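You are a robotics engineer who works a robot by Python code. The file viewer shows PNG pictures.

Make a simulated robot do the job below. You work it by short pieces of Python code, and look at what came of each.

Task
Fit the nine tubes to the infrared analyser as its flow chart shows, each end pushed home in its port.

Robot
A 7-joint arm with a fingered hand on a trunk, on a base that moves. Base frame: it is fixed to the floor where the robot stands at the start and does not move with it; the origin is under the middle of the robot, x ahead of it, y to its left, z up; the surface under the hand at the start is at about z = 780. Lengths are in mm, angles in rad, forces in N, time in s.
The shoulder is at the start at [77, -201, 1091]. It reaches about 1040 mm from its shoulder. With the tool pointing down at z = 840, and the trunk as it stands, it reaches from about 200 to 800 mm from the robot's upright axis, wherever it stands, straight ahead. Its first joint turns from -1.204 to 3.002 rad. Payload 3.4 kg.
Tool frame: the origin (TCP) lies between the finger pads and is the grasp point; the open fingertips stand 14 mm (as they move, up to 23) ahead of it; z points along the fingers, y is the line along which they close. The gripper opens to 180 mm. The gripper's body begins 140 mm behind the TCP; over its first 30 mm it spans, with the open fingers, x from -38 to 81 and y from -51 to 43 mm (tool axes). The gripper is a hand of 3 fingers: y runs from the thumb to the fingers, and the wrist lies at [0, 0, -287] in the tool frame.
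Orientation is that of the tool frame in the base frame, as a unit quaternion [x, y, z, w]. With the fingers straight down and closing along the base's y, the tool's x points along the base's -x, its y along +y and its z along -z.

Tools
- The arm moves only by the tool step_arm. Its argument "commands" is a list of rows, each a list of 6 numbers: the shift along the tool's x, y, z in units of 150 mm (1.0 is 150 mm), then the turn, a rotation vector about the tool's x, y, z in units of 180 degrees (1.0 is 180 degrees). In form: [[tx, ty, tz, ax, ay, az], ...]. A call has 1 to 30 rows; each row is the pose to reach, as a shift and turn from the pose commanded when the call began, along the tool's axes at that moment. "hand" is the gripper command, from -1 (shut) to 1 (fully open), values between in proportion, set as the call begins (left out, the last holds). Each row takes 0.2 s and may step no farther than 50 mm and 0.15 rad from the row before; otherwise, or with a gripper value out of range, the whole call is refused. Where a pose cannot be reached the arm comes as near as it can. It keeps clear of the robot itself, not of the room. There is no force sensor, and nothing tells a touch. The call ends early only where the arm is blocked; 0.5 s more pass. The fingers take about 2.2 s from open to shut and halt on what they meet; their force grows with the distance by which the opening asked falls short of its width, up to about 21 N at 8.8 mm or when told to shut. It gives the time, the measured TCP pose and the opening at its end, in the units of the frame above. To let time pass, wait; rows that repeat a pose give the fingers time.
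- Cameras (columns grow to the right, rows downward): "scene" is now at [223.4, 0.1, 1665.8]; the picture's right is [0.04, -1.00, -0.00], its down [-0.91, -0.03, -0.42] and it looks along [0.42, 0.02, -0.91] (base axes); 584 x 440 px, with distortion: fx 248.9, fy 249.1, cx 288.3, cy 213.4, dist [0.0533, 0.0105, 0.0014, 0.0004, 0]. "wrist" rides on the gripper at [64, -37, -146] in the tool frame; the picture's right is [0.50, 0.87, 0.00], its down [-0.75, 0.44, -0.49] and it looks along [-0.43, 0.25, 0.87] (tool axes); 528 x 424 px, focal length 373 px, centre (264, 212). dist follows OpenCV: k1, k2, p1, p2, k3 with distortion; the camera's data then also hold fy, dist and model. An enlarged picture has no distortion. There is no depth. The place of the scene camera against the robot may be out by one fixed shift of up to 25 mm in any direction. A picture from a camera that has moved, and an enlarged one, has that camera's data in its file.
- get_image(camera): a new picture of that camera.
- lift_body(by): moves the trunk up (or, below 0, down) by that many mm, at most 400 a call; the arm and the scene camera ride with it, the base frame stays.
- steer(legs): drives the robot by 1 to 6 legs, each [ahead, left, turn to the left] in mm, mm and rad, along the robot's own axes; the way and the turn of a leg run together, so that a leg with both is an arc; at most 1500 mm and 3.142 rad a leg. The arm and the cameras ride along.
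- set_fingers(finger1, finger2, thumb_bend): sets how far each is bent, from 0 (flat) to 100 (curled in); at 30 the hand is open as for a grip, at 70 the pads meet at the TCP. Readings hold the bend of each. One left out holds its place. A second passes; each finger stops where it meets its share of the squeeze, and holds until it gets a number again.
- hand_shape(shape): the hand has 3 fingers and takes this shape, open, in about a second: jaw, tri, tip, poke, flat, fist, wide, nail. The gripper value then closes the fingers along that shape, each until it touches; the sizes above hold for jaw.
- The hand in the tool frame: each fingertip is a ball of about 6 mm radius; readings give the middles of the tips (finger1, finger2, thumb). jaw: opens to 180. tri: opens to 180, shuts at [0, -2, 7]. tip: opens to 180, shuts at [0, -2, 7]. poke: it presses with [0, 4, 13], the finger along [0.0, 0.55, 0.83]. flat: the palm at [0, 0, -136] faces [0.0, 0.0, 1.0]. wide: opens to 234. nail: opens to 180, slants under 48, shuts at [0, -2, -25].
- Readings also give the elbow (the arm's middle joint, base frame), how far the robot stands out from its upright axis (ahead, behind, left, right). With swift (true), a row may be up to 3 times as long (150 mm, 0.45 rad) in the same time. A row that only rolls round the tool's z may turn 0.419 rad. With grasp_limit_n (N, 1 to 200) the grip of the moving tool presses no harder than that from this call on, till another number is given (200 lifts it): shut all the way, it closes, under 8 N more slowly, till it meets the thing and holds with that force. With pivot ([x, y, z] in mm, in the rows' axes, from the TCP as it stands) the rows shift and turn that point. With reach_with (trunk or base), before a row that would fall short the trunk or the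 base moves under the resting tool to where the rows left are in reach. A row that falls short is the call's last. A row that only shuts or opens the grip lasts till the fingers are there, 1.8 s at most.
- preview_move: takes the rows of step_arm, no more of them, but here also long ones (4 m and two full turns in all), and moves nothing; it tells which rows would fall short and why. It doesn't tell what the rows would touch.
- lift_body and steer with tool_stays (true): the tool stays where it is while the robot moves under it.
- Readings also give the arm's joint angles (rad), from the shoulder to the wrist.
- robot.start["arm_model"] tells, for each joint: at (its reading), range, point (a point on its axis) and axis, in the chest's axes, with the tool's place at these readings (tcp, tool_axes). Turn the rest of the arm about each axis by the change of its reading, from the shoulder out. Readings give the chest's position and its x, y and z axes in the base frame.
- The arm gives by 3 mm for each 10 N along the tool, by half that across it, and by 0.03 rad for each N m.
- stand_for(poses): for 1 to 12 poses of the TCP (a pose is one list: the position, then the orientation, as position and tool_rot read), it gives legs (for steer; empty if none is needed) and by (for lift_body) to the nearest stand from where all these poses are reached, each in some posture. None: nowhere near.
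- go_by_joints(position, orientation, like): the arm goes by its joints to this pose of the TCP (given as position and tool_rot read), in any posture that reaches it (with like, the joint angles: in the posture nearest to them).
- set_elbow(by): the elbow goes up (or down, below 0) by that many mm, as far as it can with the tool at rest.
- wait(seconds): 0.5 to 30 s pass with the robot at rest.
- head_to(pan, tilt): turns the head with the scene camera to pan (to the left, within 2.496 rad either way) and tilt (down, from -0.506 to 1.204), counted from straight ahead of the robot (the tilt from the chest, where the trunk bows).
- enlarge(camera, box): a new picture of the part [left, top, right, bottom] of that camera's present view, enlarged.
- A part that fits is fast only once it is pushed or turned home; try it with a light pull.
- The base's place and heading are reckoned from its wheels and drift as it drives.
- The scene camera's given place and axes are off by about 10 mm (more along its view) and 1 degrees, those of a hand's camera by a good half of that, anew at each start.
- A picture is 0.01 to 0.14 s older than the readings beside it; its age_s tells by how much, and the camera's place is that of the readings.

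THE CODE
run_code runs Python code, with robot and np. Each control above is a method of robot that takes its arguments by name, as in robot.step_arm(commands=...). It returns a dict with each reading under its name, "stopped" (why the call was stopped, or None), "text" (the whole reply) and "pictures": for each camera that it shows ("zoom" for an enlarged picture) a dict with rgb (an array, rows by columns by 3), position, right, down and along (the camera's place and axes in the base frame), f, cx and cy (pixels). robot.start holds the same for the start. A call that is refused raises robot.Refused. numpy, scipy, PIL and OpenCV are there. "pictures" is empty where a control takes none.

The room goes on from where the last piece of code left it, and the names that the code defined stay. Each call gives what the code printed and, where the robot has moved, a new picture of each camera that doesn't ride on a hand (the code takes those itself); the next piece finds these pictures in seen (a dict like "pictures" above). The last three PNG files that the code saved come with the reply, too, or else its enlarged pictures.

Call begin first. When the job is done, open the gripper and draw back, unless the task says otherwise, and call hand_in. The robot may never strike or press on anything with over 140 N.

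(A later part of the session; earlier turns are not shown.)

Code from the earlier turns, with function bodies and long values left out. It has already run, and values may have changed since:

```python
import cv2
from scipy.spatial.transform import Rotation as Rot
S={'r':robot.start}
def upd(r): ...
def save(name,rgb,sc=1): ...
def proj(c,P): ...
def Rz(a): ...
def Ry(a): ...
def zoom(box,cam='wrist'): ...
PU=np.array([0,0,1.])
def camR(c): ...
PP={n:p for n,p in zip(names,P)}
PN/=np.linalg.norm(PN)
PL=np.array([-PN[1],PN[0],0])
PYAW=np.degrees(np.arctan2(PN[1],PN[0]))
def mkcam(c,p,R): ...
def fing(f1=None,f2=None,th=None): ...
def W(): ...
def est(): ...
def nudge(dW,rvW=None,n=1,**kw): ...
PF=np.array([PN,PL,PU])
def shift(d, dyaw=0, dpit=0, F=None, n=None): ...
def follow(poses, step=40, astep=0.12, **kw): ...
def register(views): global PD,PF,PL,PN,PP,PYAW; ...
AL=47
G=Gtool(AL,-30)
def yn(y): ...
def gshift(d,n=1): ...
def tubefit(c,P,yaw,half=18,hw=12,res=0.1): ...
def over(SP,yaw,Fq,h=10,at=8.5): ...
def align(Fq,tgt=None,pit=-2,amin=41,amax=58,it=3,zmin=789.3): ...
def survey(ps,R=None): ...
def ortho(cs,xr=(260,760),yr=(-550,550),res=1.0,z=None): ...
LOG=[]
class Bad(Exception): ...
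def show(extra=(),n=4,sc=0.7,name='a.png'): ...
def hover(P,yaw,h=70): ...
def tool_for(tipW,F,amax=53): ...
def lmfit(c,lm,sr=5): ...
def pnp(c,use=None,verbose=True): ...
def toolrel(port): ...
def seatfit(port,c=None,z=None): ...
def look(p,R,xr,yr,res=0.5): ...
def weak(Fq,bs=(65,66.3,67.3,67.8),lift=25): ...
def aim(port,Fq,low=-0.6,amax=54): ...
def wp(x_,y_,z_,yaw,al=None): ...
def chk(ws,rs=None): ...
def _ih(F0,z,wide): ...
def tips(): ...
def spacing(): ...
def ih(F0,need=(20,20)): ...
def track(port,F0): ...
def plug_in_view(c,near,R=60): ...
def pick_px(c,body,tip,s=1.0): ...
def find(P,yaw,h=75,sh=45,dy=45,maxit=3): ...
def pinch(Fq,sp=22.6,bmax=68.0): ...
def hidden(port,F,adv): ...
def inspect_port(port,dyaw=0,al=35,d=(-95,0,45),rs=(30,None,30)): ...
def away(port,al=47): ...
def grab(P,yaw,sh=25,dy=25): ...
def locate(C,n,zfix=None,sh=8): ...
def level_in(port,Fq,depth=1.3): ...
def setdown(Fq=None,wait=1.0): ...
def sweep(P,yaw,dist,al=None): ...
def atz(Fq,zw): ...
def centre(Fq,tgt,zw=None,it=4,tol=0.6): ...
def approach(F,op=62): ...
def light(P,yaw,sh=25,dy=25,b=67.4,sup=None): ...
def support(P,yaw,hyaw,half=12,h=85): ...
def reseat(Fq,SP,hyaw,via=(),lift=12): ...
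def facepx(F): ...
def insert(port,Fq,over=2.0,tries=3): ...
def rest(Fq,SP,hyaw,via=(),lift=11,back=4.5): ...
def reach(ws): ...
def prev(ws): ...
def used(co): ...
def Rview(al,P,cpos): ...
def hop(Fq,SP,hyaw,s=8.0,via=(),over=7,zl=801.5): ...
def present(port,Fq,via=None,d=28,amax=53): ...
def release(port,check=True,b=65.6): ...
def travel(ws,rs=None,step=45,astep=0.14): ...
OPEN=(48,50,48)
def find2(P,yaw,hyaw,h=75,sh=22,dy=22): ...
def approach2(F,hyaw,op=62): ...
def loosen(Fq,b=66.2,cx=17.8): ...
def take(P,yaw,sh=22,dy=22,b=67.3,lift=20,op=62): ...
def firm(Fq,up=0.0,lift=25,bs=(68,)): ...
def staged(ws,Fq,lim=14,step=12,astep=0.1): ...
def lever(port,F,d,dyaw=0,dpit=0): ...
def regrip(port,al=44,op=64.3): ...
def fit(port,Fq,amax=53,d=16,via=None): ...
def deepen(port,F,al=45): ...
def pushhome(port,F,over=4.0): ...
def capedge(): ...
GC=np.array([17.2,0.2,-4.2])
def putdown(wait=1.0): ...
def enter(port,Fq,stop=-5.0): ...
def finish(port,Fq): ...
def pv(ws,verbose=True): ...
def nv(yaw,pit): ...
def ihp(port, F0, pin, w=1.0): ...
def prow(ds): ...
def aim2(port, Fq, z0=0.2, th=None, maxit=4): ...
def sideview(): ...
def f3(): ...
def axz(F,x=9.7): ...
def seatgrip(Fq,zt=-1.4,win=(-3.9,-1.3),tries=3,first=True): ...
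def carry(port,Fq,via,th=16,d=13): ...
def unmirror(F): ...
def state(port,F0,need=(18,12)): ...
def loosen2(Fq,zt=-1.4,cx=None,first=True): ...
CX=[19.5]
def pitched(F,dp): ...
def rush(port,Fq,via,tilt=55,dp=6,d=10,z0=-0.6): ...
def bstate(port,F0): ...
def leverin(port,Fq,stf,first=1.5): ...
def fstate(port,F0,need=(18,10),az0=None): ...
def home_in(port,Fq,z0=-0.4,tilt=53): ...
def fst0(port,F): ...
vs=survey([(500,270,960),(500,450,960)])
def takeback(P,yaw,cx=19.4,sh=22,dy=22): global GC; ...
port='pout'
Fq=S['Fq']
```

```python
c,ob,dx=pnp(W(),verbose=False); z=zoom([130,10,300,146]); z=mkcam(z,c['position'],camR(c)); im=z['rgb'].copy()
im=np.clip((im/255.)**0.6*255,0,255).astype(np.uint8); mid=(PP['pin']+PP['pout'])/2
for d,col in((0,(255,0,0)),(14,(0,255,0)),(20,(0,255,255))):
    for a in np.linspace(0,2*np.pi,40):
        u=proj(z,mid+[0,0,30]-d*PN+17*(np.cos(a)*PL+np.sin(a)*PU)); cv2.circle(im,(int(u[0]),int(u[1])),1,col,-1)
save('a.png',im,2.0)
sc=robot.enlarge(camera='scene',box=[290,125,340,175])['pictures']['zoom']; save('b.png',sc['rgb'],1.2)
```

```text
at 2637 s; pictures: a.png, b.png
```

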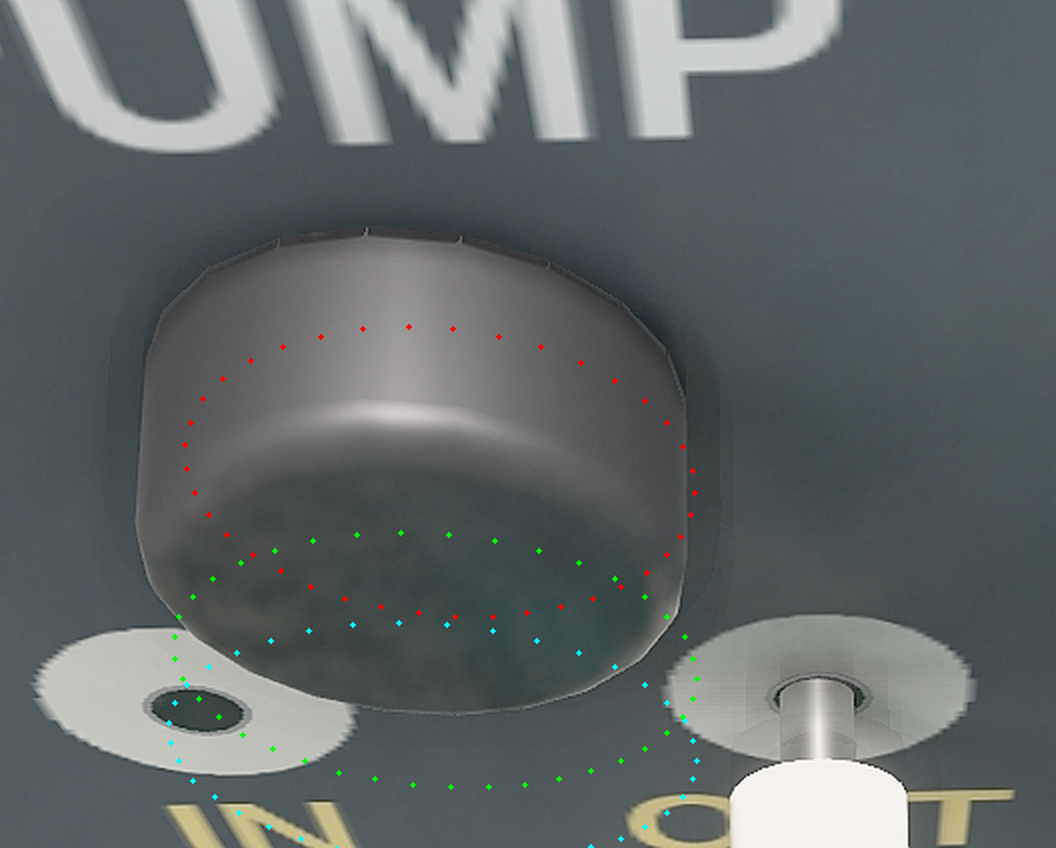

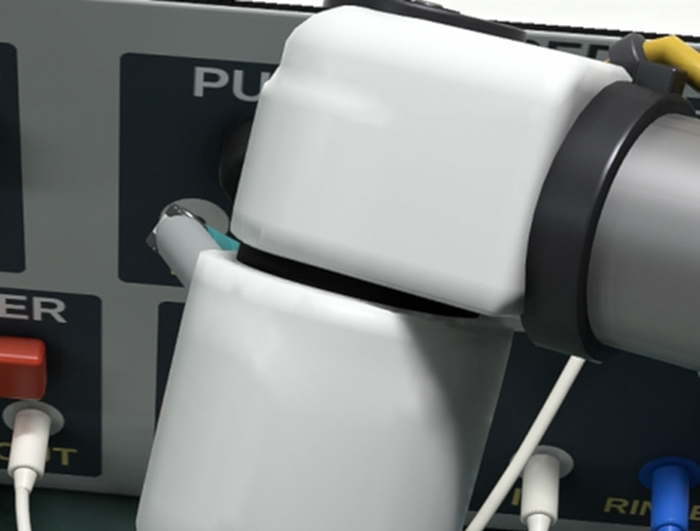

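```python
def deepen2(port,F,al=41,cx=18.0):
    tgt=np.array([cx,0.0,-1.8+(cx-9.7)*np.tan(np.radians(al-AL))])
    shift([max(-F['face'][0]-0.8,0),0,0],n=2); fing(65,None,65)
    RG=Rz(PYAW)@Ry(al-AL); R=RG@G.T; n0=RG.T@PN; p=PP[port]-13.8*PN-RG@tgt
    pe,Re=est(); d=p+PF.T@np.array([-0.8,0,0.8])-pe; nudge(d,Rot.from_matrix(R@Re.T).as_rotvec(),n=4)
    F=track(port,dict(C=tgt+[0.5,0,-0.8],n=n0))
    for i in range(3):
        d=F['C']-tgt
        if np.abs(d).max()<0.9 or np.abs(d).max()>5: break
        gshift(d*0.85); F=track(port,dict(C=tgt,n=F['n']))
    if np.abs(F['C']-tgt).max()>2: raise Bad('regrip off')
    for b in(66,68): fing(b,None,b)
    return track(port,dict(C=F['C']-[0.8,0,0],n=F['n']))
def finish2(port,Fq,al=41):
    F=deepen2(port,Fq,al); F=pushhome(port,F); LOG.append(W()['rgb']); F=release(port)
    ok=F['face'][0]>-0.65 and abs(np.degrees(F['n']@PL))<0.55 and abs(np.degrees(F['n'][2]))<0.55
    print(port,'LATCHED' if ok else 'NOT SURE'); return ok
LOG.clear()
try:
    Fq=leverin(port,Fq,fst0); ok=finish2(port,Fq)
except Bad as e: print('BAD',e)
show(n=6,sc=0.8)
```

```text
t 2637.9 C [18.36 -1.49 -5.71] yaw 0.9 pit -0.9 [[42, 19]] az -5.6 | tip [ 3.4   0.2  -0.37] ang [-0.03 -0.11] m 4 tool [-39.6    2.     5.16]
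   slip -0.1
t 2638.4 C [18.29 -1.56 -5.83] yaw 0.6 pit -1.8 [[41, 11]] az -5.6 | tip [ 5.44  0.26 -0.54] ang [-0.42 -1.04] m 4 tool [-37.48   2.3    5.51]
t 2639.0 C [18.32 -1.44 -5.62] yaw 1.2 pit -0.9 [[42, 4]] az -5.5 | tip [ 7.6  -0.2  -0.38] ang [ 0.21 -0.13] m 4 tool [-35.36   1.45   5.05]
face [-0.89 -0.02 -1.15] ang [-0.8   2.14] tool [-32.76   0.11   1.89] C [18.38  0.1  -5.42] [[41, 1]] 3
face [-0.65  0.21 -0.94] ang [-0.75  3.12] tool [-31.84   0.17  -0.32] C [17.94  0.25 -3.12] [[43, 0]] 4
face [-1.08 -0.07 -0.55] ang [0.19 3.86] tool [-32.07   0.21   0.56] C [17.67 -0.27 -3.81] [[42, 0]] 4
[  9.6  -10.44  -2.54   9.66  11.01  -1.38]
pout seat: face [-0.41  0.03 -0.04] ang [-0.02  0.07] [[136, 0]] marks 8
pout LATCHED
at 2652 s; pictures: scene, a.png
```

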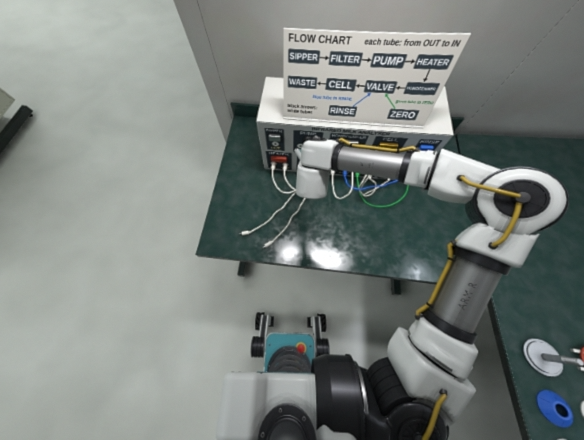

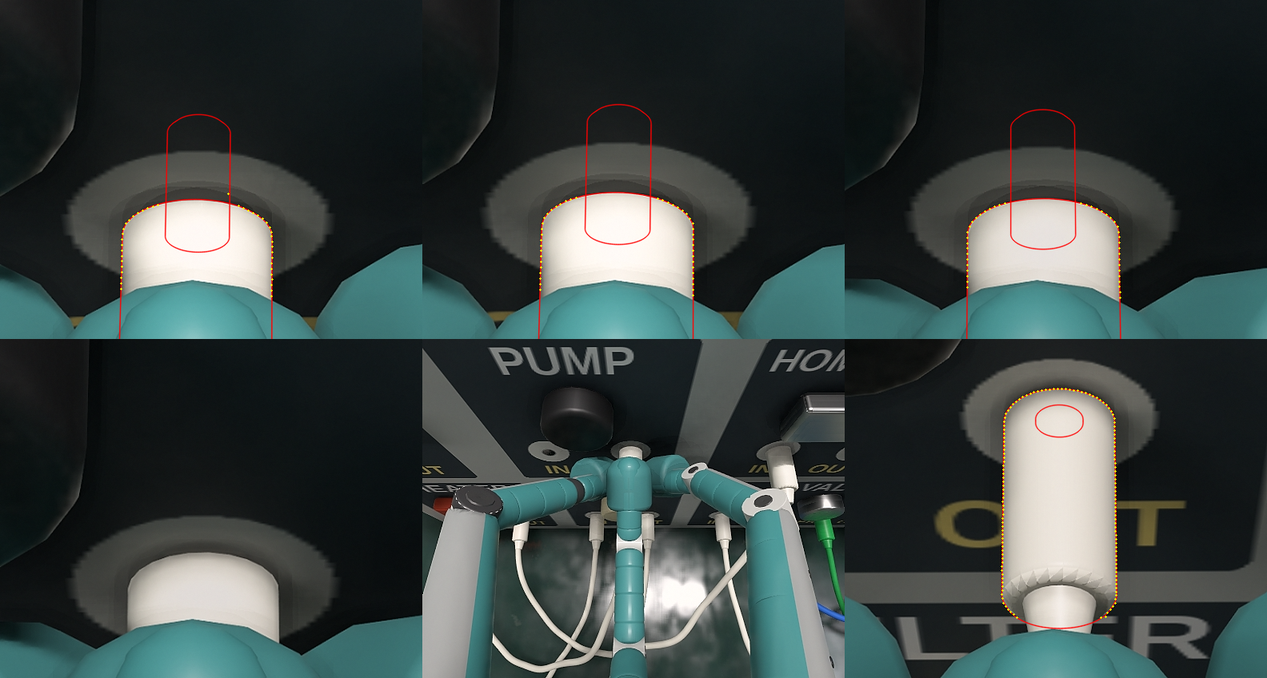

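```python
away(port)
if S['r']['chest position'][2]<1110: upd(robot.lift_body(by=1125-S['r']['chest position'][2]))
vs=survey([(520,230,990),(480,300,960)])
save('b.png',ortho(vs,xr=(330,740),yr=(0,520),res=0.5))
LOG.clear(); port='pin'
try:
    travel([wp(470,320,900,45,50),hover((473,335),82,85)],OPEN)
    SP,SY=support((473,335),125,82,half=12)
except Bad as e: print('BAD',e)
```

```text
chk [193.89  44.78 205.81  -0.     0.44]
every row is in reach
tube [473.37 335.26 780.85] yaw 124.8 dia 5.0 inl 1.00
at 2662 s; pictures: scene, b.png
```

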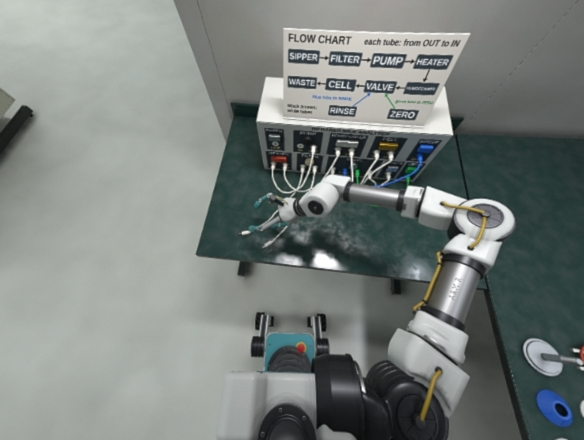

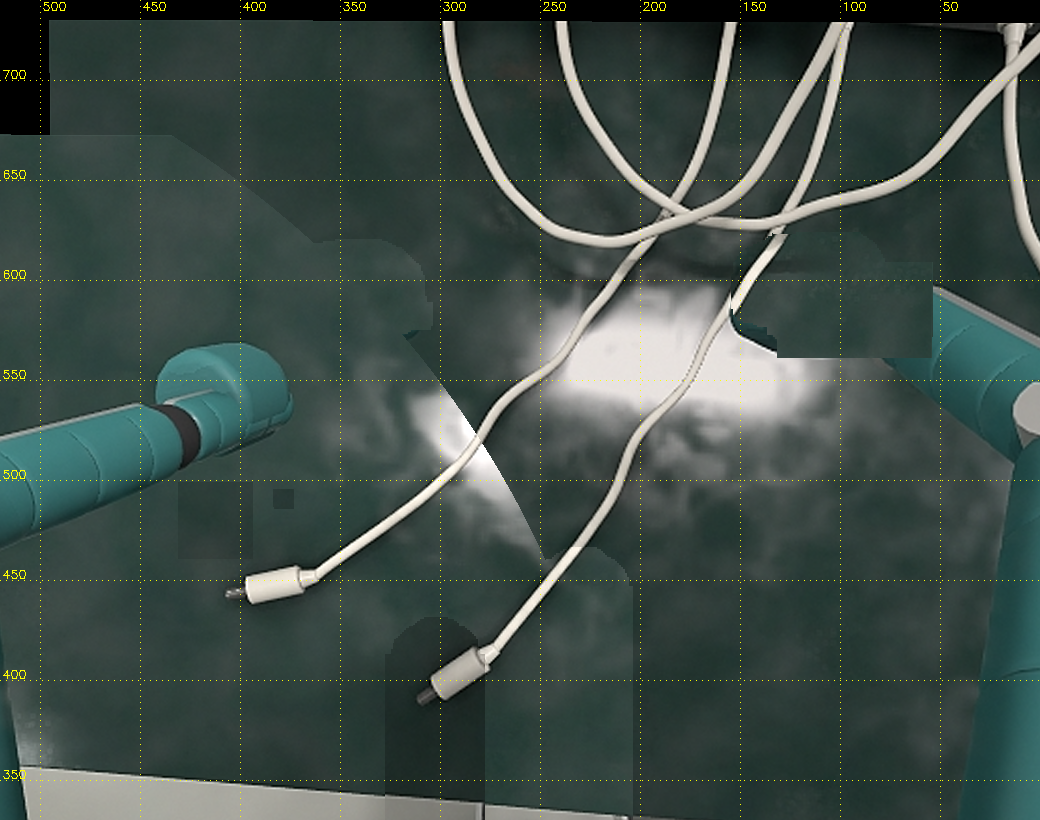

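```python
LOG.clear(); CX[0]=19.8
try:
    travel([hover((403,290),125,80)],OPEN)
    Fq=take((403,290),125,b=67,lift=12); S['Fq']=Fq
    Fq=staged([wp(440,285,803,95)],Fq,lim=14)
    Fq=hop(Fq,SP,81,s=7.5,over=5,zl=804); S['Fq']=Fq
    Fq=seatgrip(Fq,zt=-1.6)
except Bad as e: print('BAD',e)
show(n=5,extra=[W()['rgb']],sc=0.8)
```

```text
chk [131.45  39.78 121.35  -0.     0.62]
every row is in reach
plug [404.24 290.28 784.14] yaw 124.6 pit -0.0 [[125, 43]]
ih C [17.66 -0.42 -6.32] yaw -0.2 pit 0.2 [[38, 39]] tips mid [14.09  0.62  2.68] sp 42.1
ih C [16.97 -0.28 -4.58] yaw -0.1 pit 0.2 [[39, 39]] tips mid [14.09  0.62  2.68] sp 42.1
ih C [17.82  0.09 -4.34] yaw -0.2 pit 0.3 [[42, 40]] tips mid [14.09  0.62  2.68] sp 42.1
ih C [17.48  0.5  -4.69] yaw -0.2 pit 0.4 [[41, 39]] tips mid [14.09  0.62  2.68] sp 42.1
  centred [17.24  0.49 -4.08]
  tcp [414.56 276.95 789.42]
ih C [16.4  -0.29 -4.75] yaw -3.3 pit 0.2 [[35, 40]] tips mid [ 9.7  -0.51 -1.35] sp 23.0
ih C [16.25 -0.62 -5.25] yaw -5.9 pit -0.0 [[34, 37]] tips mid [ 9.7  -0.51 -1.35] sp 23.0
ih C [16.17 -0.62 -5.26] yaw -6.5 pit -0.7 [[33, 32]] tips mid [ 9.53  0.47 -1.44] sp 22.7
chk [201.61  14.96 157.19  -0.     0.76]
every row is in reach
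ih C [16.15 -0.61 -5.32] yaw -6.4 pit -0.5 [[33, 41]] tips mid [ 9.53  0.47 -1.44] sp 22.7
ih C [17.83 -1.91 -8.08] yaw -15.7 pit -14.3 [[29, 32]] tips mid [10.8  -0.31 -0.25] sp 27.5
ih C [18.86 -2.12 -4.36] yaw -14.0 pit -12.4 [[44, 31]] tips mid [10.57  0.15 -0.88] sp 26.6
ih C [19.65 -2.12 -3.03] yaw -13.4 pit -11.5 [[49, 32]] tips mid [10.57  0.15 -0.88] sp 26.6
ih C [19.7  -2.13 -2.96] yaw -13.4 pit -11.5 [[50, 32]] tips mid [10.57  0.15 -0.88] sp 26.6
ih C [19.8  -2.18 -3.47] yaw -13.4 pit -13.0 [[50, 30]] tips mid [10.57  0.15 -0.88] sp 26.6
ih C [20.47 -2.45 -4.57] yaw -14.5 pit -13.5 [[49, 29]] tips mid [10.57  0.15 -0.88] sp 26.6
  tcp z 792.2 axis z -1.9
ih C [20.98 -3.62 -6.2 ] yaw -15.3 pit -6.7 [[48, 35]] tips mid [ 9.71 -0.85 -2.84] sp 21.7
  closed: axis z -4.8 [67.0, 81.0, 69.0]
ih C [22.33 -2.42 -6.65] yaw -19.8 pit -4.6 [[52, 39]] tips mid [11.24  0.69 -0.46] sp 26.8
ih C [22.11 -3.11 -5.48] yaw -21.8 pit -2.7 [[53, 41]] tips mid [11.39  0.23 -0.93] sp 27.6
ih C [22.63 -3.62 -4.63] yaw -22.8 pit -2.5 [[54, 41]] tips mid [11.39  0.23 -0.93] sp 27.6
ih C [23.6  -3.78 -4.87] yaw -22.5 pit -1.9 [[58, 41]] tips mid [11.39  0.23 -0.93] sp 27.6
ih C [23.22 -3.97 -4.54] yaw -22.3 pit -2.0 [[56, 41]] tips mid [11.39  0.23 -0.93] sp 27.6
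ih C [22.49 -3.48 -4.27] yaw -21.5 pit -2.2 [[55, 41]] tips mid [11.39  0.23 -0.93] sp 27.6
  tcp z 789.8 axis z -3.7
ih C [24.3  -2.44 -4.14] yaw -6.7 pit 3.1 [[63, 42]] tips mid [10.15 -1.05 -1.61] sp 18.3
  closed: axis z -4.9 [67.0, 81.0, 69.0]
ih C [24.58 -2.65 -4.09] yaw -14.0 pit -1.5 [[69, 39]] tips mid [11.22  0.65 -0.48] sp 26.9
ih C [24.29 -2.4  -4.06] yaw -13.4 pit -1.7 [[67, 40]] tips mid [10.8   0.59 -0.32] sp 26.8
ih C [23.75 -2.29 -4.47] yaw -11.9 pit -1.6 [[64, 38]] tips mid [10.8   0.59 -0.32] sp 26.8
ih C [23.87 -2.13 -4.46] yaw -11.2 pit -1.3 [[65, 37]] tips mid [10.41  0.27 -0.27] sp 26.2
ih C [22.92 -1.59 -5.14] yaw -9.0 pit -2.1 [[60, 35]] tips mid [10.41  0.27 -0.27] sp 26.2
ih C [22.68 -1.48 -5.16] yaw -8.3 pit -2.4 [[60, 34]] tips mid [10.41  0.27 -0.27] sp 26.2
  tcp z 790.9 axis z -4.6
ih C [26.79  0.03 -5.38] yaw 0.2 pit -1.3 [[71, 21]] tips mid [ 8.69  0.02 -1.6 ] sp 19.0
  closed: axis z -5.0 [68.0, 81.0, 68.0]
BAD depth
at 2711 s; pictures: scene, a.png
```

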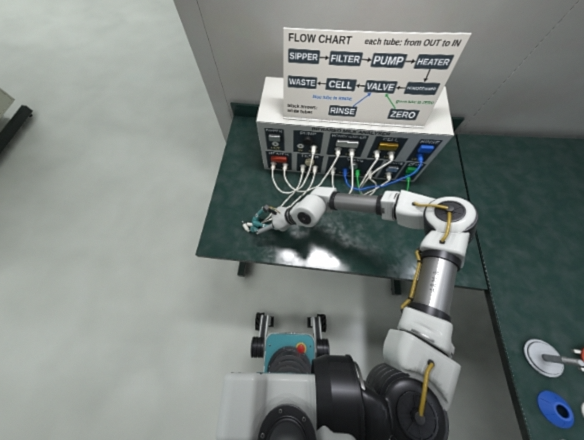

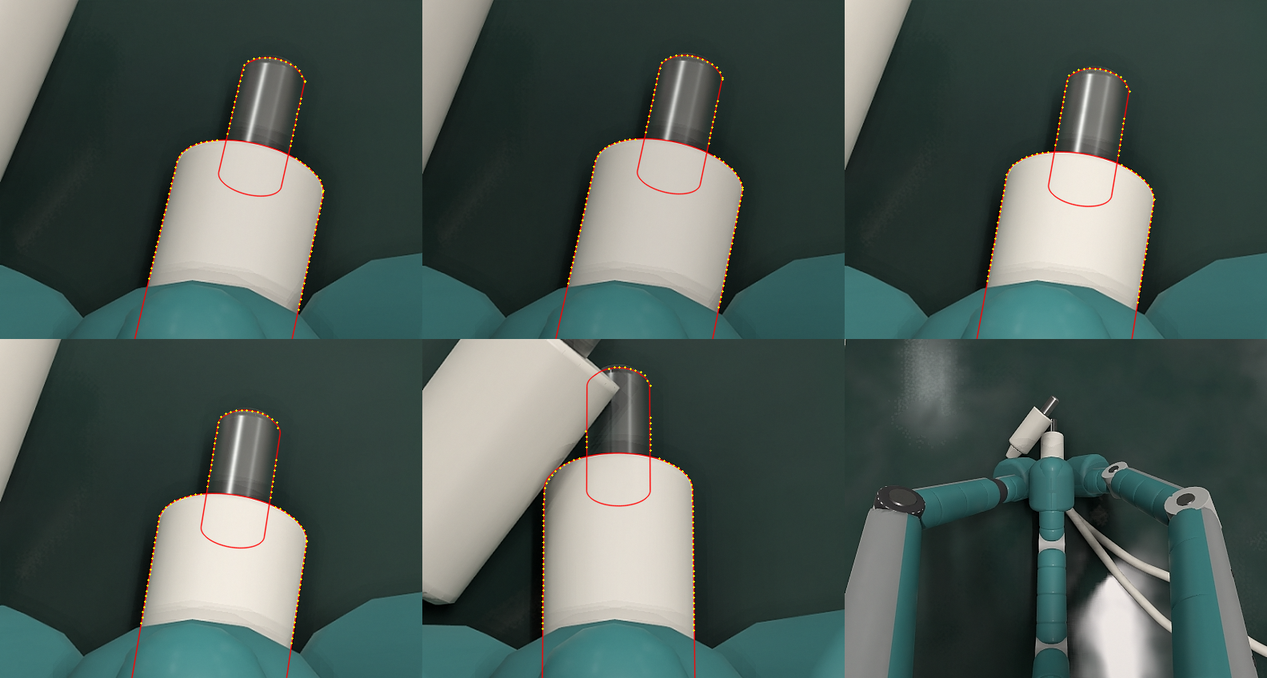

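```python
fing(65,None,65); nudge([0,0,12],n=3); fing(62,None,62); nudge([0,0,35],n=3); fing(52,None,52); nudge([0,0,40],n=2); fing(48,50,48); upd(robot.wait(seconds=2))
c=W(); save('b.png',c['rgb'],1.4); save('a.png',ortho([c],xr=(380,620),yr=(220,480),res=0.3))
```

```text
at 2721 s; pictures: scene, b.png, a.png
```

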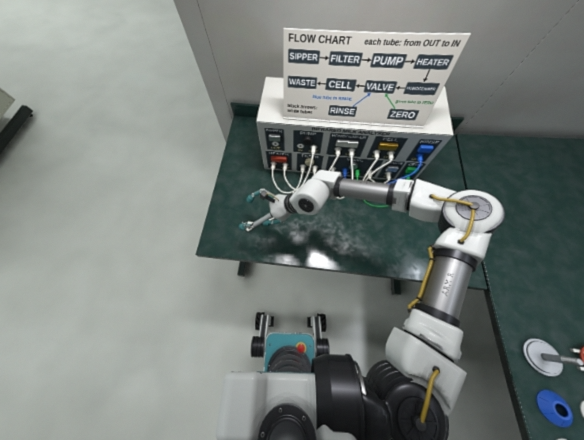

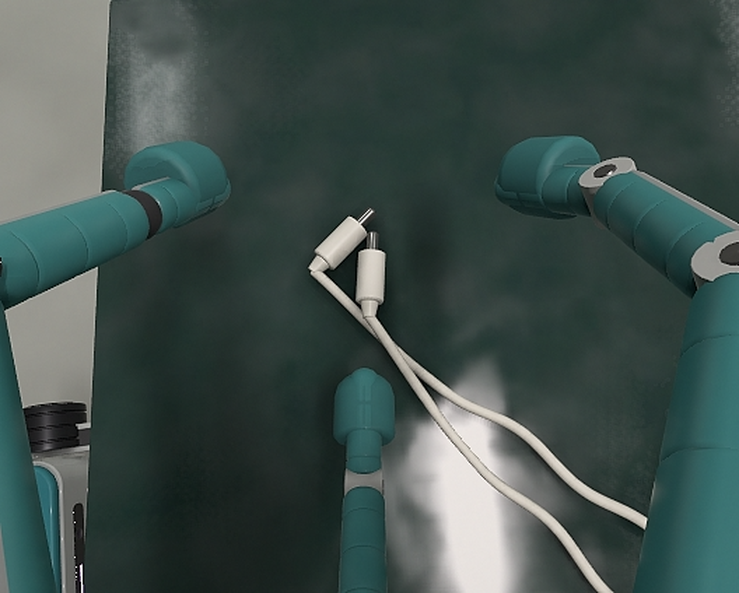

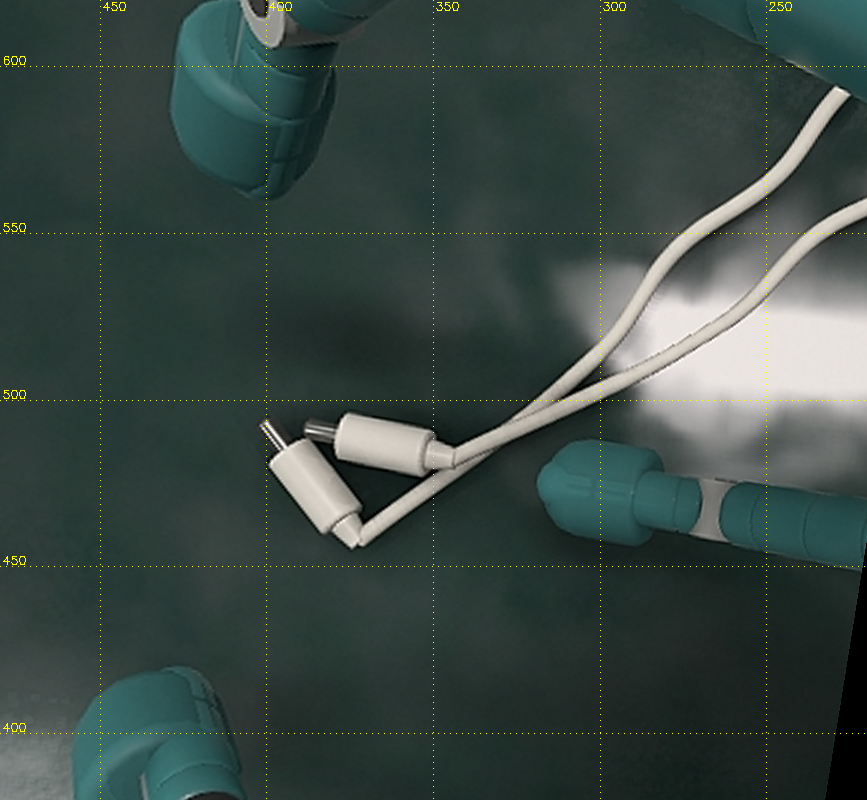

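```python
LOG.clear()
g0=GC.copy()
try:
    F=find((487,364),80,sh=6,dy=10); GC=np.array([15.0,0.2,-4.4]); Fq=approach(F,65)
    for b_ in(66,67): fing(b_,None,b_)
    Fq=ih(dict(C=Fq['C']-[0.7,0,0],n=Fq['n']),need=(12,8)); nudge([0,0,14],n=3); Fq=ih(Fq,need=(12,8)); S['Fq']=Fq
except Bad as e: print('BAD',e)
finally: GC=g0
show(n=5,extra=[W()['rgb']],sc=0.8)
```

```text
plug [486.92 363.41 785.16] yaw 78.2 pit -3.7 [[124, 41]]
ih C [15.05  0.36 -6.06] yaw -0.3 pit -3.7 [[28, 40]] tips mid [11.3   0.38  0.56] sp 30.9
ih C [15.09  0.62 -4.45] yaw -0.2 pit -3.8 [[31, 40]] tips mid [11.3   0.38  0.56] sp 30.9
  centred [15.01  0.62 -4.24]
ih C [14.38 -0.46 -5.4 ] yaw -4.4 pit -0.1 [[26, 40]] tips mid [ 9.37  0.23 -0.97] sp 22.5
ih C [14.24 -0.5  -5.48] yaw -5.4 pit -0.5 [[26, 36]] tips mid [ 9.11 -0.18 -0.53] sp 23.4
at 2730 s; pictures: scene, a.png
```

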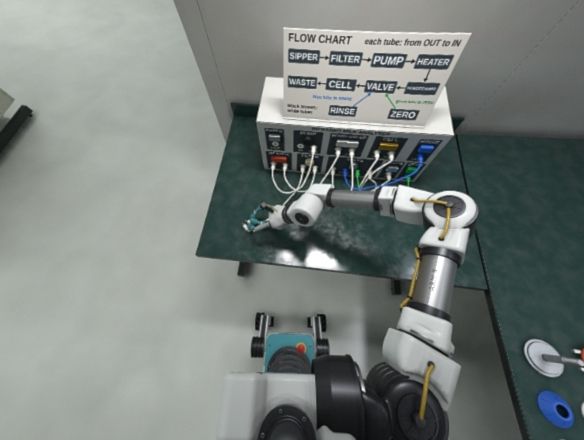

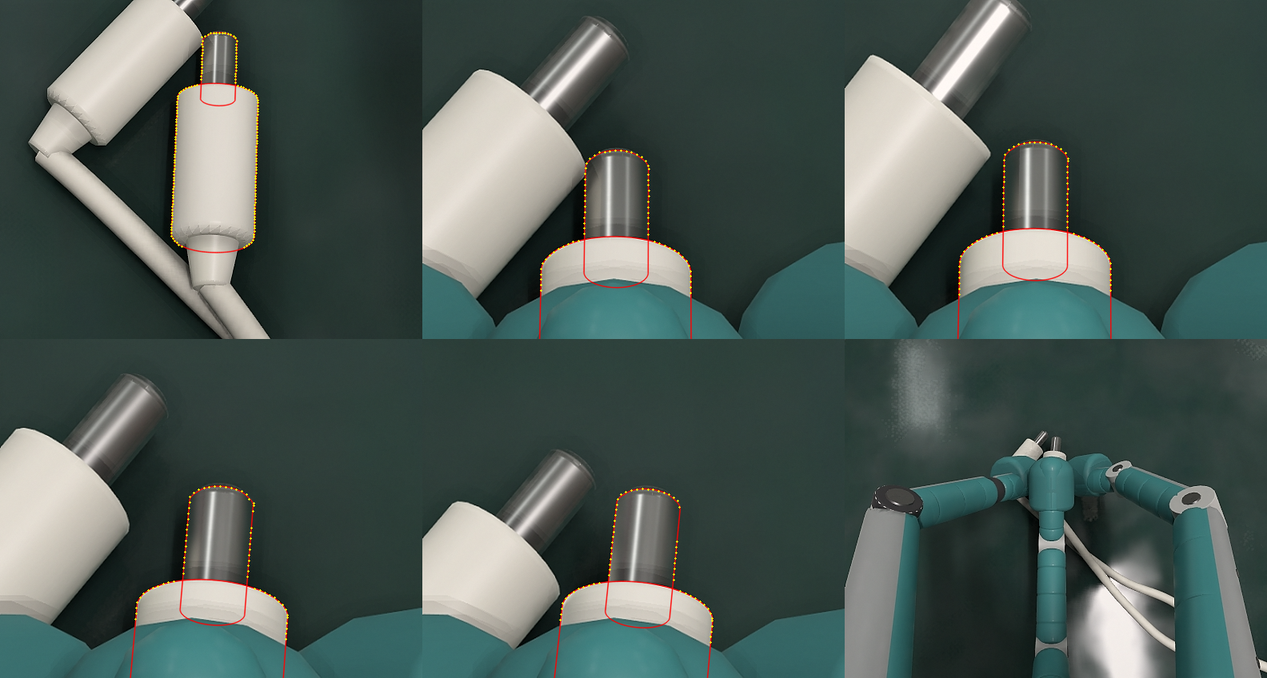

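```python
LOG.clear()
try:
    Fq=staged([wp(450,315,803,88),wp(420,272,800,95)],Fq,lim=20)
    putdown()
    F=find((417,287),92,sh=25,dy=35)
    Fq=takeback(F['C'][:2],F['yaw'],cx=19.3,sh=8,dy=10)
    nudge([0,0,20],n=4); Fq=ih(Fq,need=(15,8)); print(axz(Fq)); S['Fq']=Fq
except Bad as e: print('BAD',e)
show(n=3,extra=[W()['rgb']],sc=0.8)
```

```text
ih C [14.32 -0.49 -5.71] yaw -5.5 pit -0.0 [[27, 40]] tips mid [ 9.11 -0.18 -0.53] sp 23.4
ih C [14.28 -0.47 -5.7 ] yaw -6.1 pit -0.8 [[25, 35]] tips mid [ 9.11 -0.18 -0.53] sp 23.4
plug [416.21 285.26 784.67] yaw 79.8 pit -0.5 [[125, 37]]
plug [415.71 285.31 785.47] yaw 79.9 pit -0.3 [[124, 35]]
ih C [18.27  1.41 -5.38] yaw -0.1 pit 0.0 [[43, 35]] tips mid [14.25  0.55  2.96] sp 42.5
ih C [19.92  0.75 -4.36] yaw -0.1 pit -0.0 [[51, 31]] tips mid [14.25  0.55  2.96] sp 42.5
  centred [19.56  0.73 -3.45]
  tcp [412.59 265.69 788.77]
ih C [18.94 -0.52 -5.4 ] yaw -0.2 pit -0.1 [[45, 35]] tips mid [ 9.35 -0.5  -2.15] sp 22.3
ih C [18.14 -0.89 -6.33] yaw -5.2 pit -1.1 [[42, 30]] tips mid [ 9.02 -0.45 -2.52] sp 22.3
-6.160953595128846
at 2752 s; pictures: scene, a.png
```

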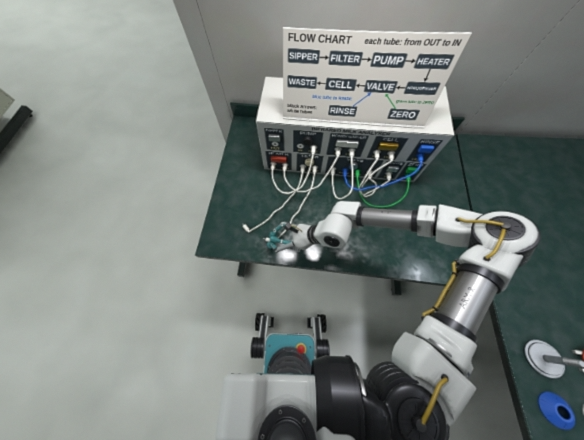

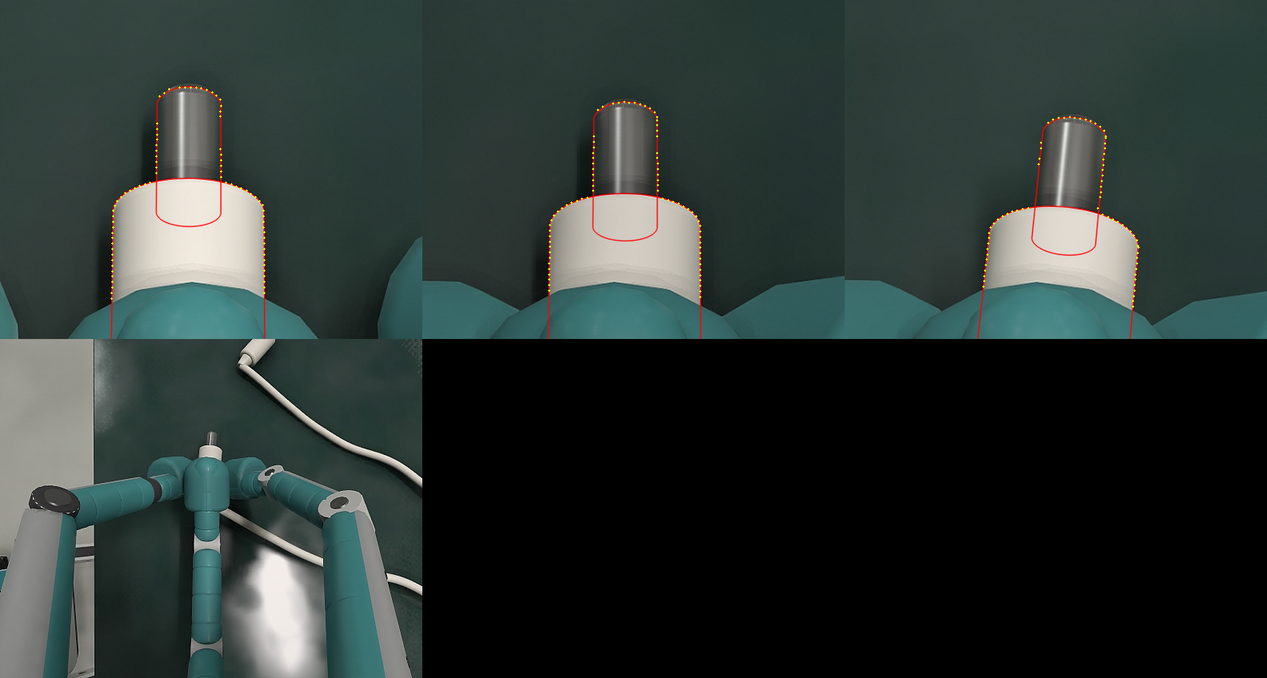

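```python
LOG.clear(); S['az']=axz(Fq)
try:
    ws=[wp(455,295,830,66),wp(510,295,880,40),wp(565,255,935,16)]
    r=pv(chk(ws))
    if 'every row' not in r['text']: raise Bad('reach')
    Fq=staged(ws,Fq,lim=5,step=22,astep=0.12); S['az']=axz(Fq)
    if S['az']<-7.0: raise Bad('sinking')
    Fq=rush(port,Fq,[wp(625,200,958,2)],dp=1.0,tilt=53)
except Bad as e: print('BAD',e)
Fq=S['Fq']; show(n=5,extra=[W()['rgb']],sc=0.9)
```

```text
chk [143.41  30.54 179.04  -0.     0.45]
every row is in reach
ih C [17.98 -0.9  -6.37] yaw -6.1 pit -1.0 [[36, 37]] tips mid [ 9.48  0.45 -2.51] sp 20.4
ih C [17.9  -0.85 -6.72] yaw -6.7 pit -1.3 [[39, 41]] tips mid [ 9.48  0.45 -2.51] sp 20.4
ih C [17.89 -0.87 -6.82] yaw -6.9 pit -1.8 [[39, 41]] tips mid [ 9.48  0.45 -2.51] sp 20.4
chk [ 18.75 154.76 191.97  -0.     0.61]
every row is in reach
t 2757.9 C [17.9  -0.87 -6.95] yaw -6.9 pit -2.2 [[40, 36]] az -6.6 | tip [-10.41  -0.07  -0.74] ang [-0.08 -1.23] m 6 tool [-52.99  -1.28   6.45]
t 2758.9 C [17.93 -0.83 -7.  ] yaw -7.0 pit -2.3 [[39, 36]] az -6.7 | tip [-3.65 -0.28 -1.88] ang [-0.22 -0.32] m 5 tool [-46.37  -1.49   4.63]
   rate 0.0 [3.05 0.28 1.28] 
t 2759.1 C [17.93 -0.83 -7.  ] yaw -7.0 pit -2.3 [[39, 35]] az -6.7 | tip [-3.57 -0.28 -1.85] ang [-0.22 -0.3 ] m 5 tool [-46.31  -1.5    4.65]
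   rate 0.0 [2.97 0.28 1.25] 
t 2759.9 C [17.93 -0.84 -7.02] yaw -7.0 pit -2.3 [[39, 35]] az -6.7 | tip [-3.58  0.49 -0.86] ang [-0.16 -0.3 ] m 4 tool [-46.31  -0.75   5.66]
   rate 0.0 [ 2.98 -0.49  0.26] 
t 2761.4 C [17.97 -0.81 -7.07] yaw -7.1 pit -2.5 [[38, 21]] az -6.7 | tip [ 2.89  0.25 -0.67] ang [-0.27 -0.53] m 3 tool [-39.88  -0.98   5.99]
   slip 0.0
at 2761 s; pictures: scene, a.png
```

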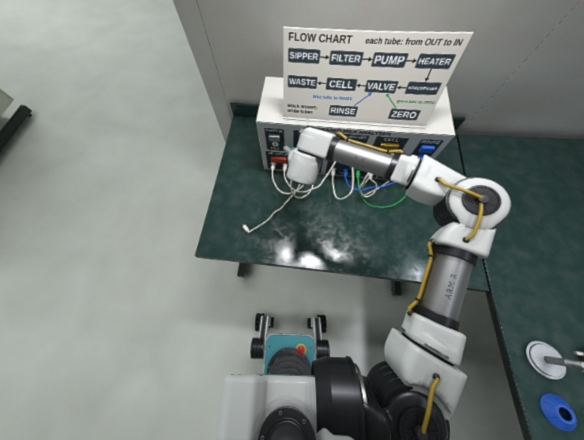

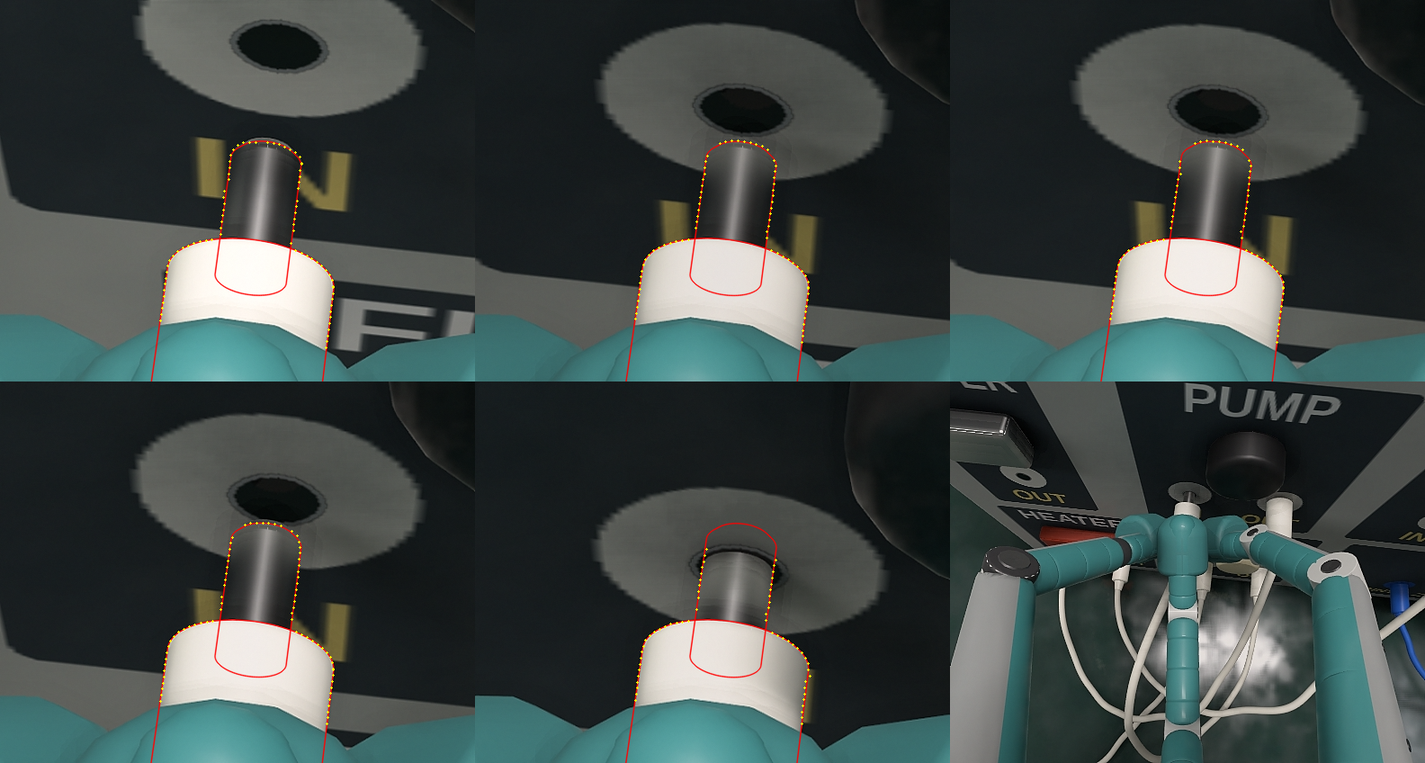

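```python
def finish3(port,F,al=41,cx=18.0):
    tgt=np.array([cx,0.0,-1.8+(cx-9.7)*np.tan(np.radians(al-AL))]); f0=F['face'][0]
    fing(65,None,65)
    RG=Rz(PYAW)@Ry(al-AL); R=RG@G.T; n0=RG.T@PN; p=PP[port]+(f0-13.05)*PN-RG@tgt
    pe,Re=est(); d=p+PF.T@np.array([-0.5,0,0.3])-pe; nudge(d,Rot.from_matrix(R@Re.T).as_rotvec(),n=4)
    F=track(port,dict(C=tgt+[0.5,0,-0.8],n=n0))
    for i in range(3):
        d=F['C']-tgt
        if np.abs(d).max()<0.9 or np.abs(d).max()>5: break
        gshift(d*0.85); F=track(port,dict(C=tgt,n=F['n']))
    if np.abs(F['C']-tgt).max()>2: raise Bad('regrip off')
    for b in(66,68): fing(b,None,b)
    F=track(port,dict(C=F['C']-[0.8,0,0],n=F['n']))
    if F['face'][0]<-6: raise Bad('backed out')
    if F['face'][0]<-1.8: shift([-F['face'][0]-1.0,0,np.clip(0.2*F['ang'][1],0,1)],n=2); F=track(port,F)
    F=pushhome(port,F); LOG.append(W()['rgb']); F=release(port)
    ok=F['face'][0]>-0.65 and abs(np.degrees(F['n']@PL))<0.55 and abs(np.degrees(F['n'][2]))<0.55
    print(port,'LATCHED' if ok else 'NOT SURE'); return ok
LOG.clear()
try:
    Fq=leverin(port,Fq,fst0); ok=finish3(port,Fq)
except Bad as e: print('BAD',e)
show(n=6,sc=0.8)
```

```text
t 2761.9 C [17.97 -0.82 -7.13] yaw -7.1 pit -2.7 [[38, 17]] az -6.7 | tip [ 3.38 -0.04  0.11] ang [-0.32 -0.69] m 2 tool [-39.39  -1.2    6.91]
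   slip 0.0
t 2762.3 C [17.95 -0.85 -6.99] yaw -7.3 pit -2.1 [[39, 14]] az -6.7 | tip [ 4.36 -0.26  0.52] ang [-0.54 -0.1 ] m 2 tool [-38.4   -1.29   6.92]
t 2762.9 C [17.83 -0.75 -6.97] yaw -6.4 pit -3.2 [[37, 10]] az -6.5 | tip [ 6.63 -0.21 -0.03] ang [ 0.34 -1.21] m 3 tool [-35.98  -1.71   6.84]
t 2763.4 C [17.85 -0.77 -6.92] yaw -6.7 pit -2.6 [[38, 0]] az -6.5 | tip [ 8.86 -0.24  0.01] ang [ 0.03 -0.64] m 3 tool [-33.79  -1.57   6.58]
face [-2.24  0.4   0.14] ang [-3.13 -0.7 ] tool [-35.03   1.03   1.55] C [19.52 -0.04 -3.33] [[50, 0]] 2
face [-2.45  0.34  0.15] ang [-3.26 -0.76] tool [-34.22   1.04   0.09] C [18.66 -0.05 -1.75] [[49, 0]] 2
face [-2.83  0.    0.76] ang [-3.31 -0.95] tool [-34.5    0.87   1.07] C [18.53 -0.21 -2.07] [[48, 0]] 2
face [-3.19 -0.3   0.1 ] ang [-1.07  2.66] tool [-34.34   0.47   1.92] C [17.75 -0.62 -4.35] [[41, 1]] 2
face [-2.68 -0.14  0.  ] ang [-0.91  3.22] tool [-33.18   0.6    2.14] C [17.07 -0.66 -4.68] [[39, 2]] 2
[  7.   -11.78  -4.27   8.7    9.79  -1.05]
pin seat: face [-0.14 -0.11  0.16] ang [-0.    0.56] [[136, 0]] marks 3
pin NOT SURE
at 2777 s; pictures: scene, a.png
```

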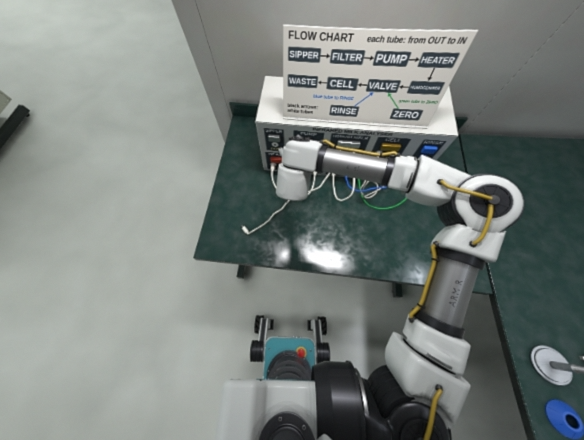

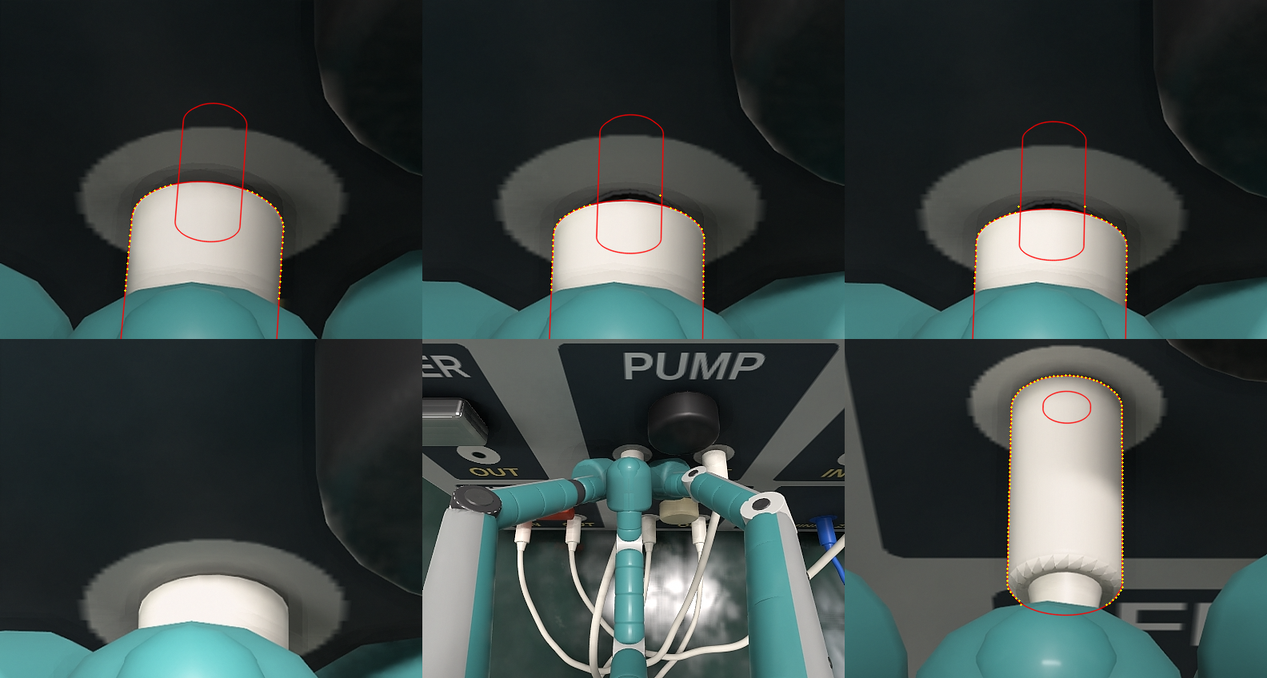

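```python
LOG.clear()
F=inspect_port('pin',0,35,(-105,0,50)); F=inspect_port('pin',-20,38,(-105,0,55))
show(n=2,extra=[W()['rgb']],sc=1.0)
```

```text
pin seat: face [-0.4   0.13  0.06] ang [-0.08  0.34] [[131, 0]] marks 4
pin seat: face [-0.43  0.08  0.12] ang [0.09 0.52] [[135, 0]] marks 1
at 2781 s; pictures: scene, a.png
```

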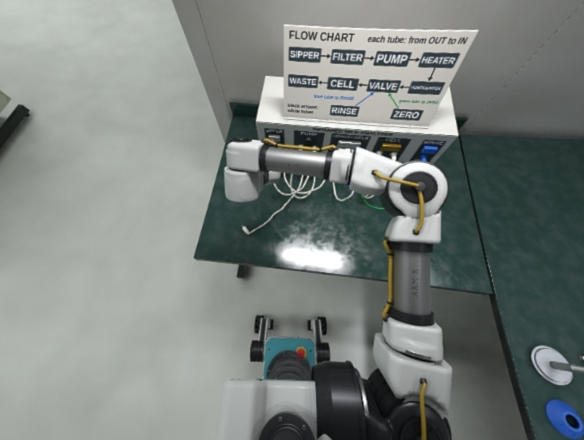

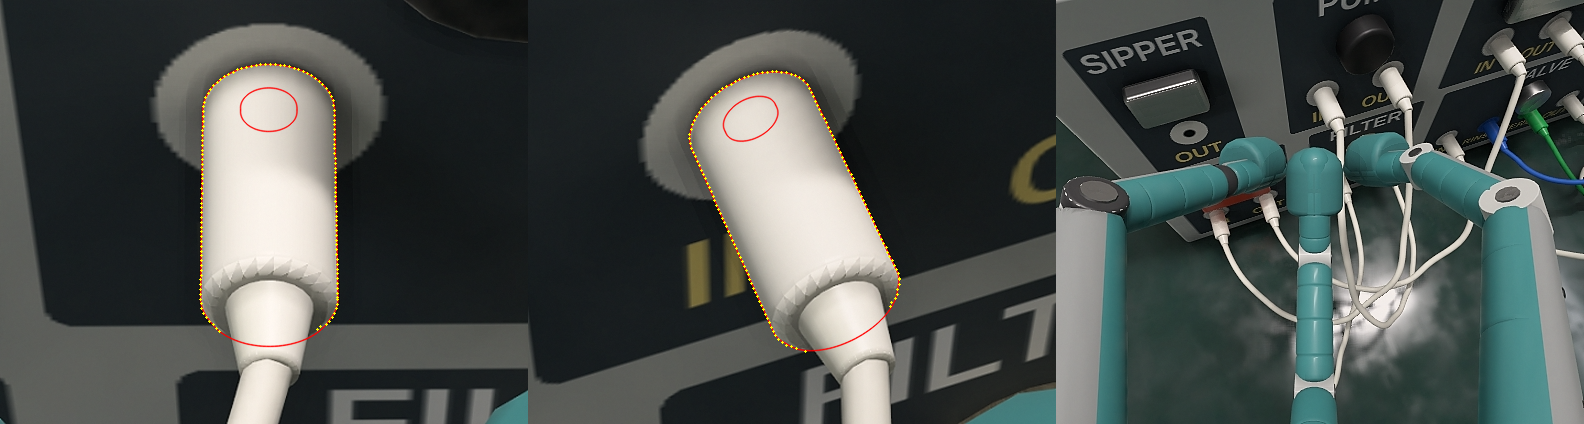

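```python
fing(52,None,52); fing(48,None,48); fing(None,50,None)
if S['r']['chest position'][2]<1110: upd(robot.lift_body(by=1125-S['r']['chest position'][2]))
LOG.clear(); port='sip'
try:
    travel([wp(520,300,1000,5,48),hover((474,385),40,80)],OPEN)
    F=find((474,385),40,sh=25,dy=30)
    Fq=takeback(F['C'][:2],F['yaw'],cx=19.4,sh=8,dy=10)
    nudge([0,0,20],n=4); Fq=ih(Fq,need=(15,8)); print(axz(Fq)); S['Fq']=Fq
except Bad as e: print('BAD',e)
show(n=3,extra=[W()['rgb']],sc=0.8)
```

```text
chk [ 89.27  39.78 227.04  -0.     0.43]
every row is in reach
plug [470.76 380.52 784.89] yaw 40.9 pit -0.2 [[125, 40]]
plug [471.3  379.96 784.55] yaw 41.0 pit -0.2 [[125, 36]]
ih C [20.11  1.65 -5.76] yaw 0.0 pit -0.1 [[47, 32]] tips mid [14.   -0.69  2.86] sp 42.4
ih C [18.48  0.3  -3.07] yaw 0.0 pit -0.1 [[46, 31]] tips mid [14.   -0.69  2.86] sp 42.4
ih C [19.04  0.63 -2.9 ] yaw 0.0 pit 0.0 [[48, 29]] tips mid [14.   -0.69  2.86] sp 42.4
ih C [19.92  0.23 -4.24] yaw 0.0 pit -0.1 [[48, 29]] tips mid [14.   -0.69  2.86] sp 42.4
ih C [19.43  0.24 -4.36] yaw 0.0 pit -0.1 [[46, 30]] tips mid [14.   -0.69  2.86] sp 42.4
  centred [19.19  0.23 -3.75]
  tcp [456.91 367.37 789.04]
ih C [17.92 -0.61 -5.76] yaw 3.8 pit -0.1 [[37, 29]] tips mid [ 8.66 -1.02 -2.45] sp 21.7
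ih C [17.36 -1.16 -6.78] yaw 1.9 pit -0.5 [[35, 18]] tips mid [ 8.16 -1.51 -2.58] sp 22.6
-6.716347468702948
at 2799 s; pictures: scene, a.png
```

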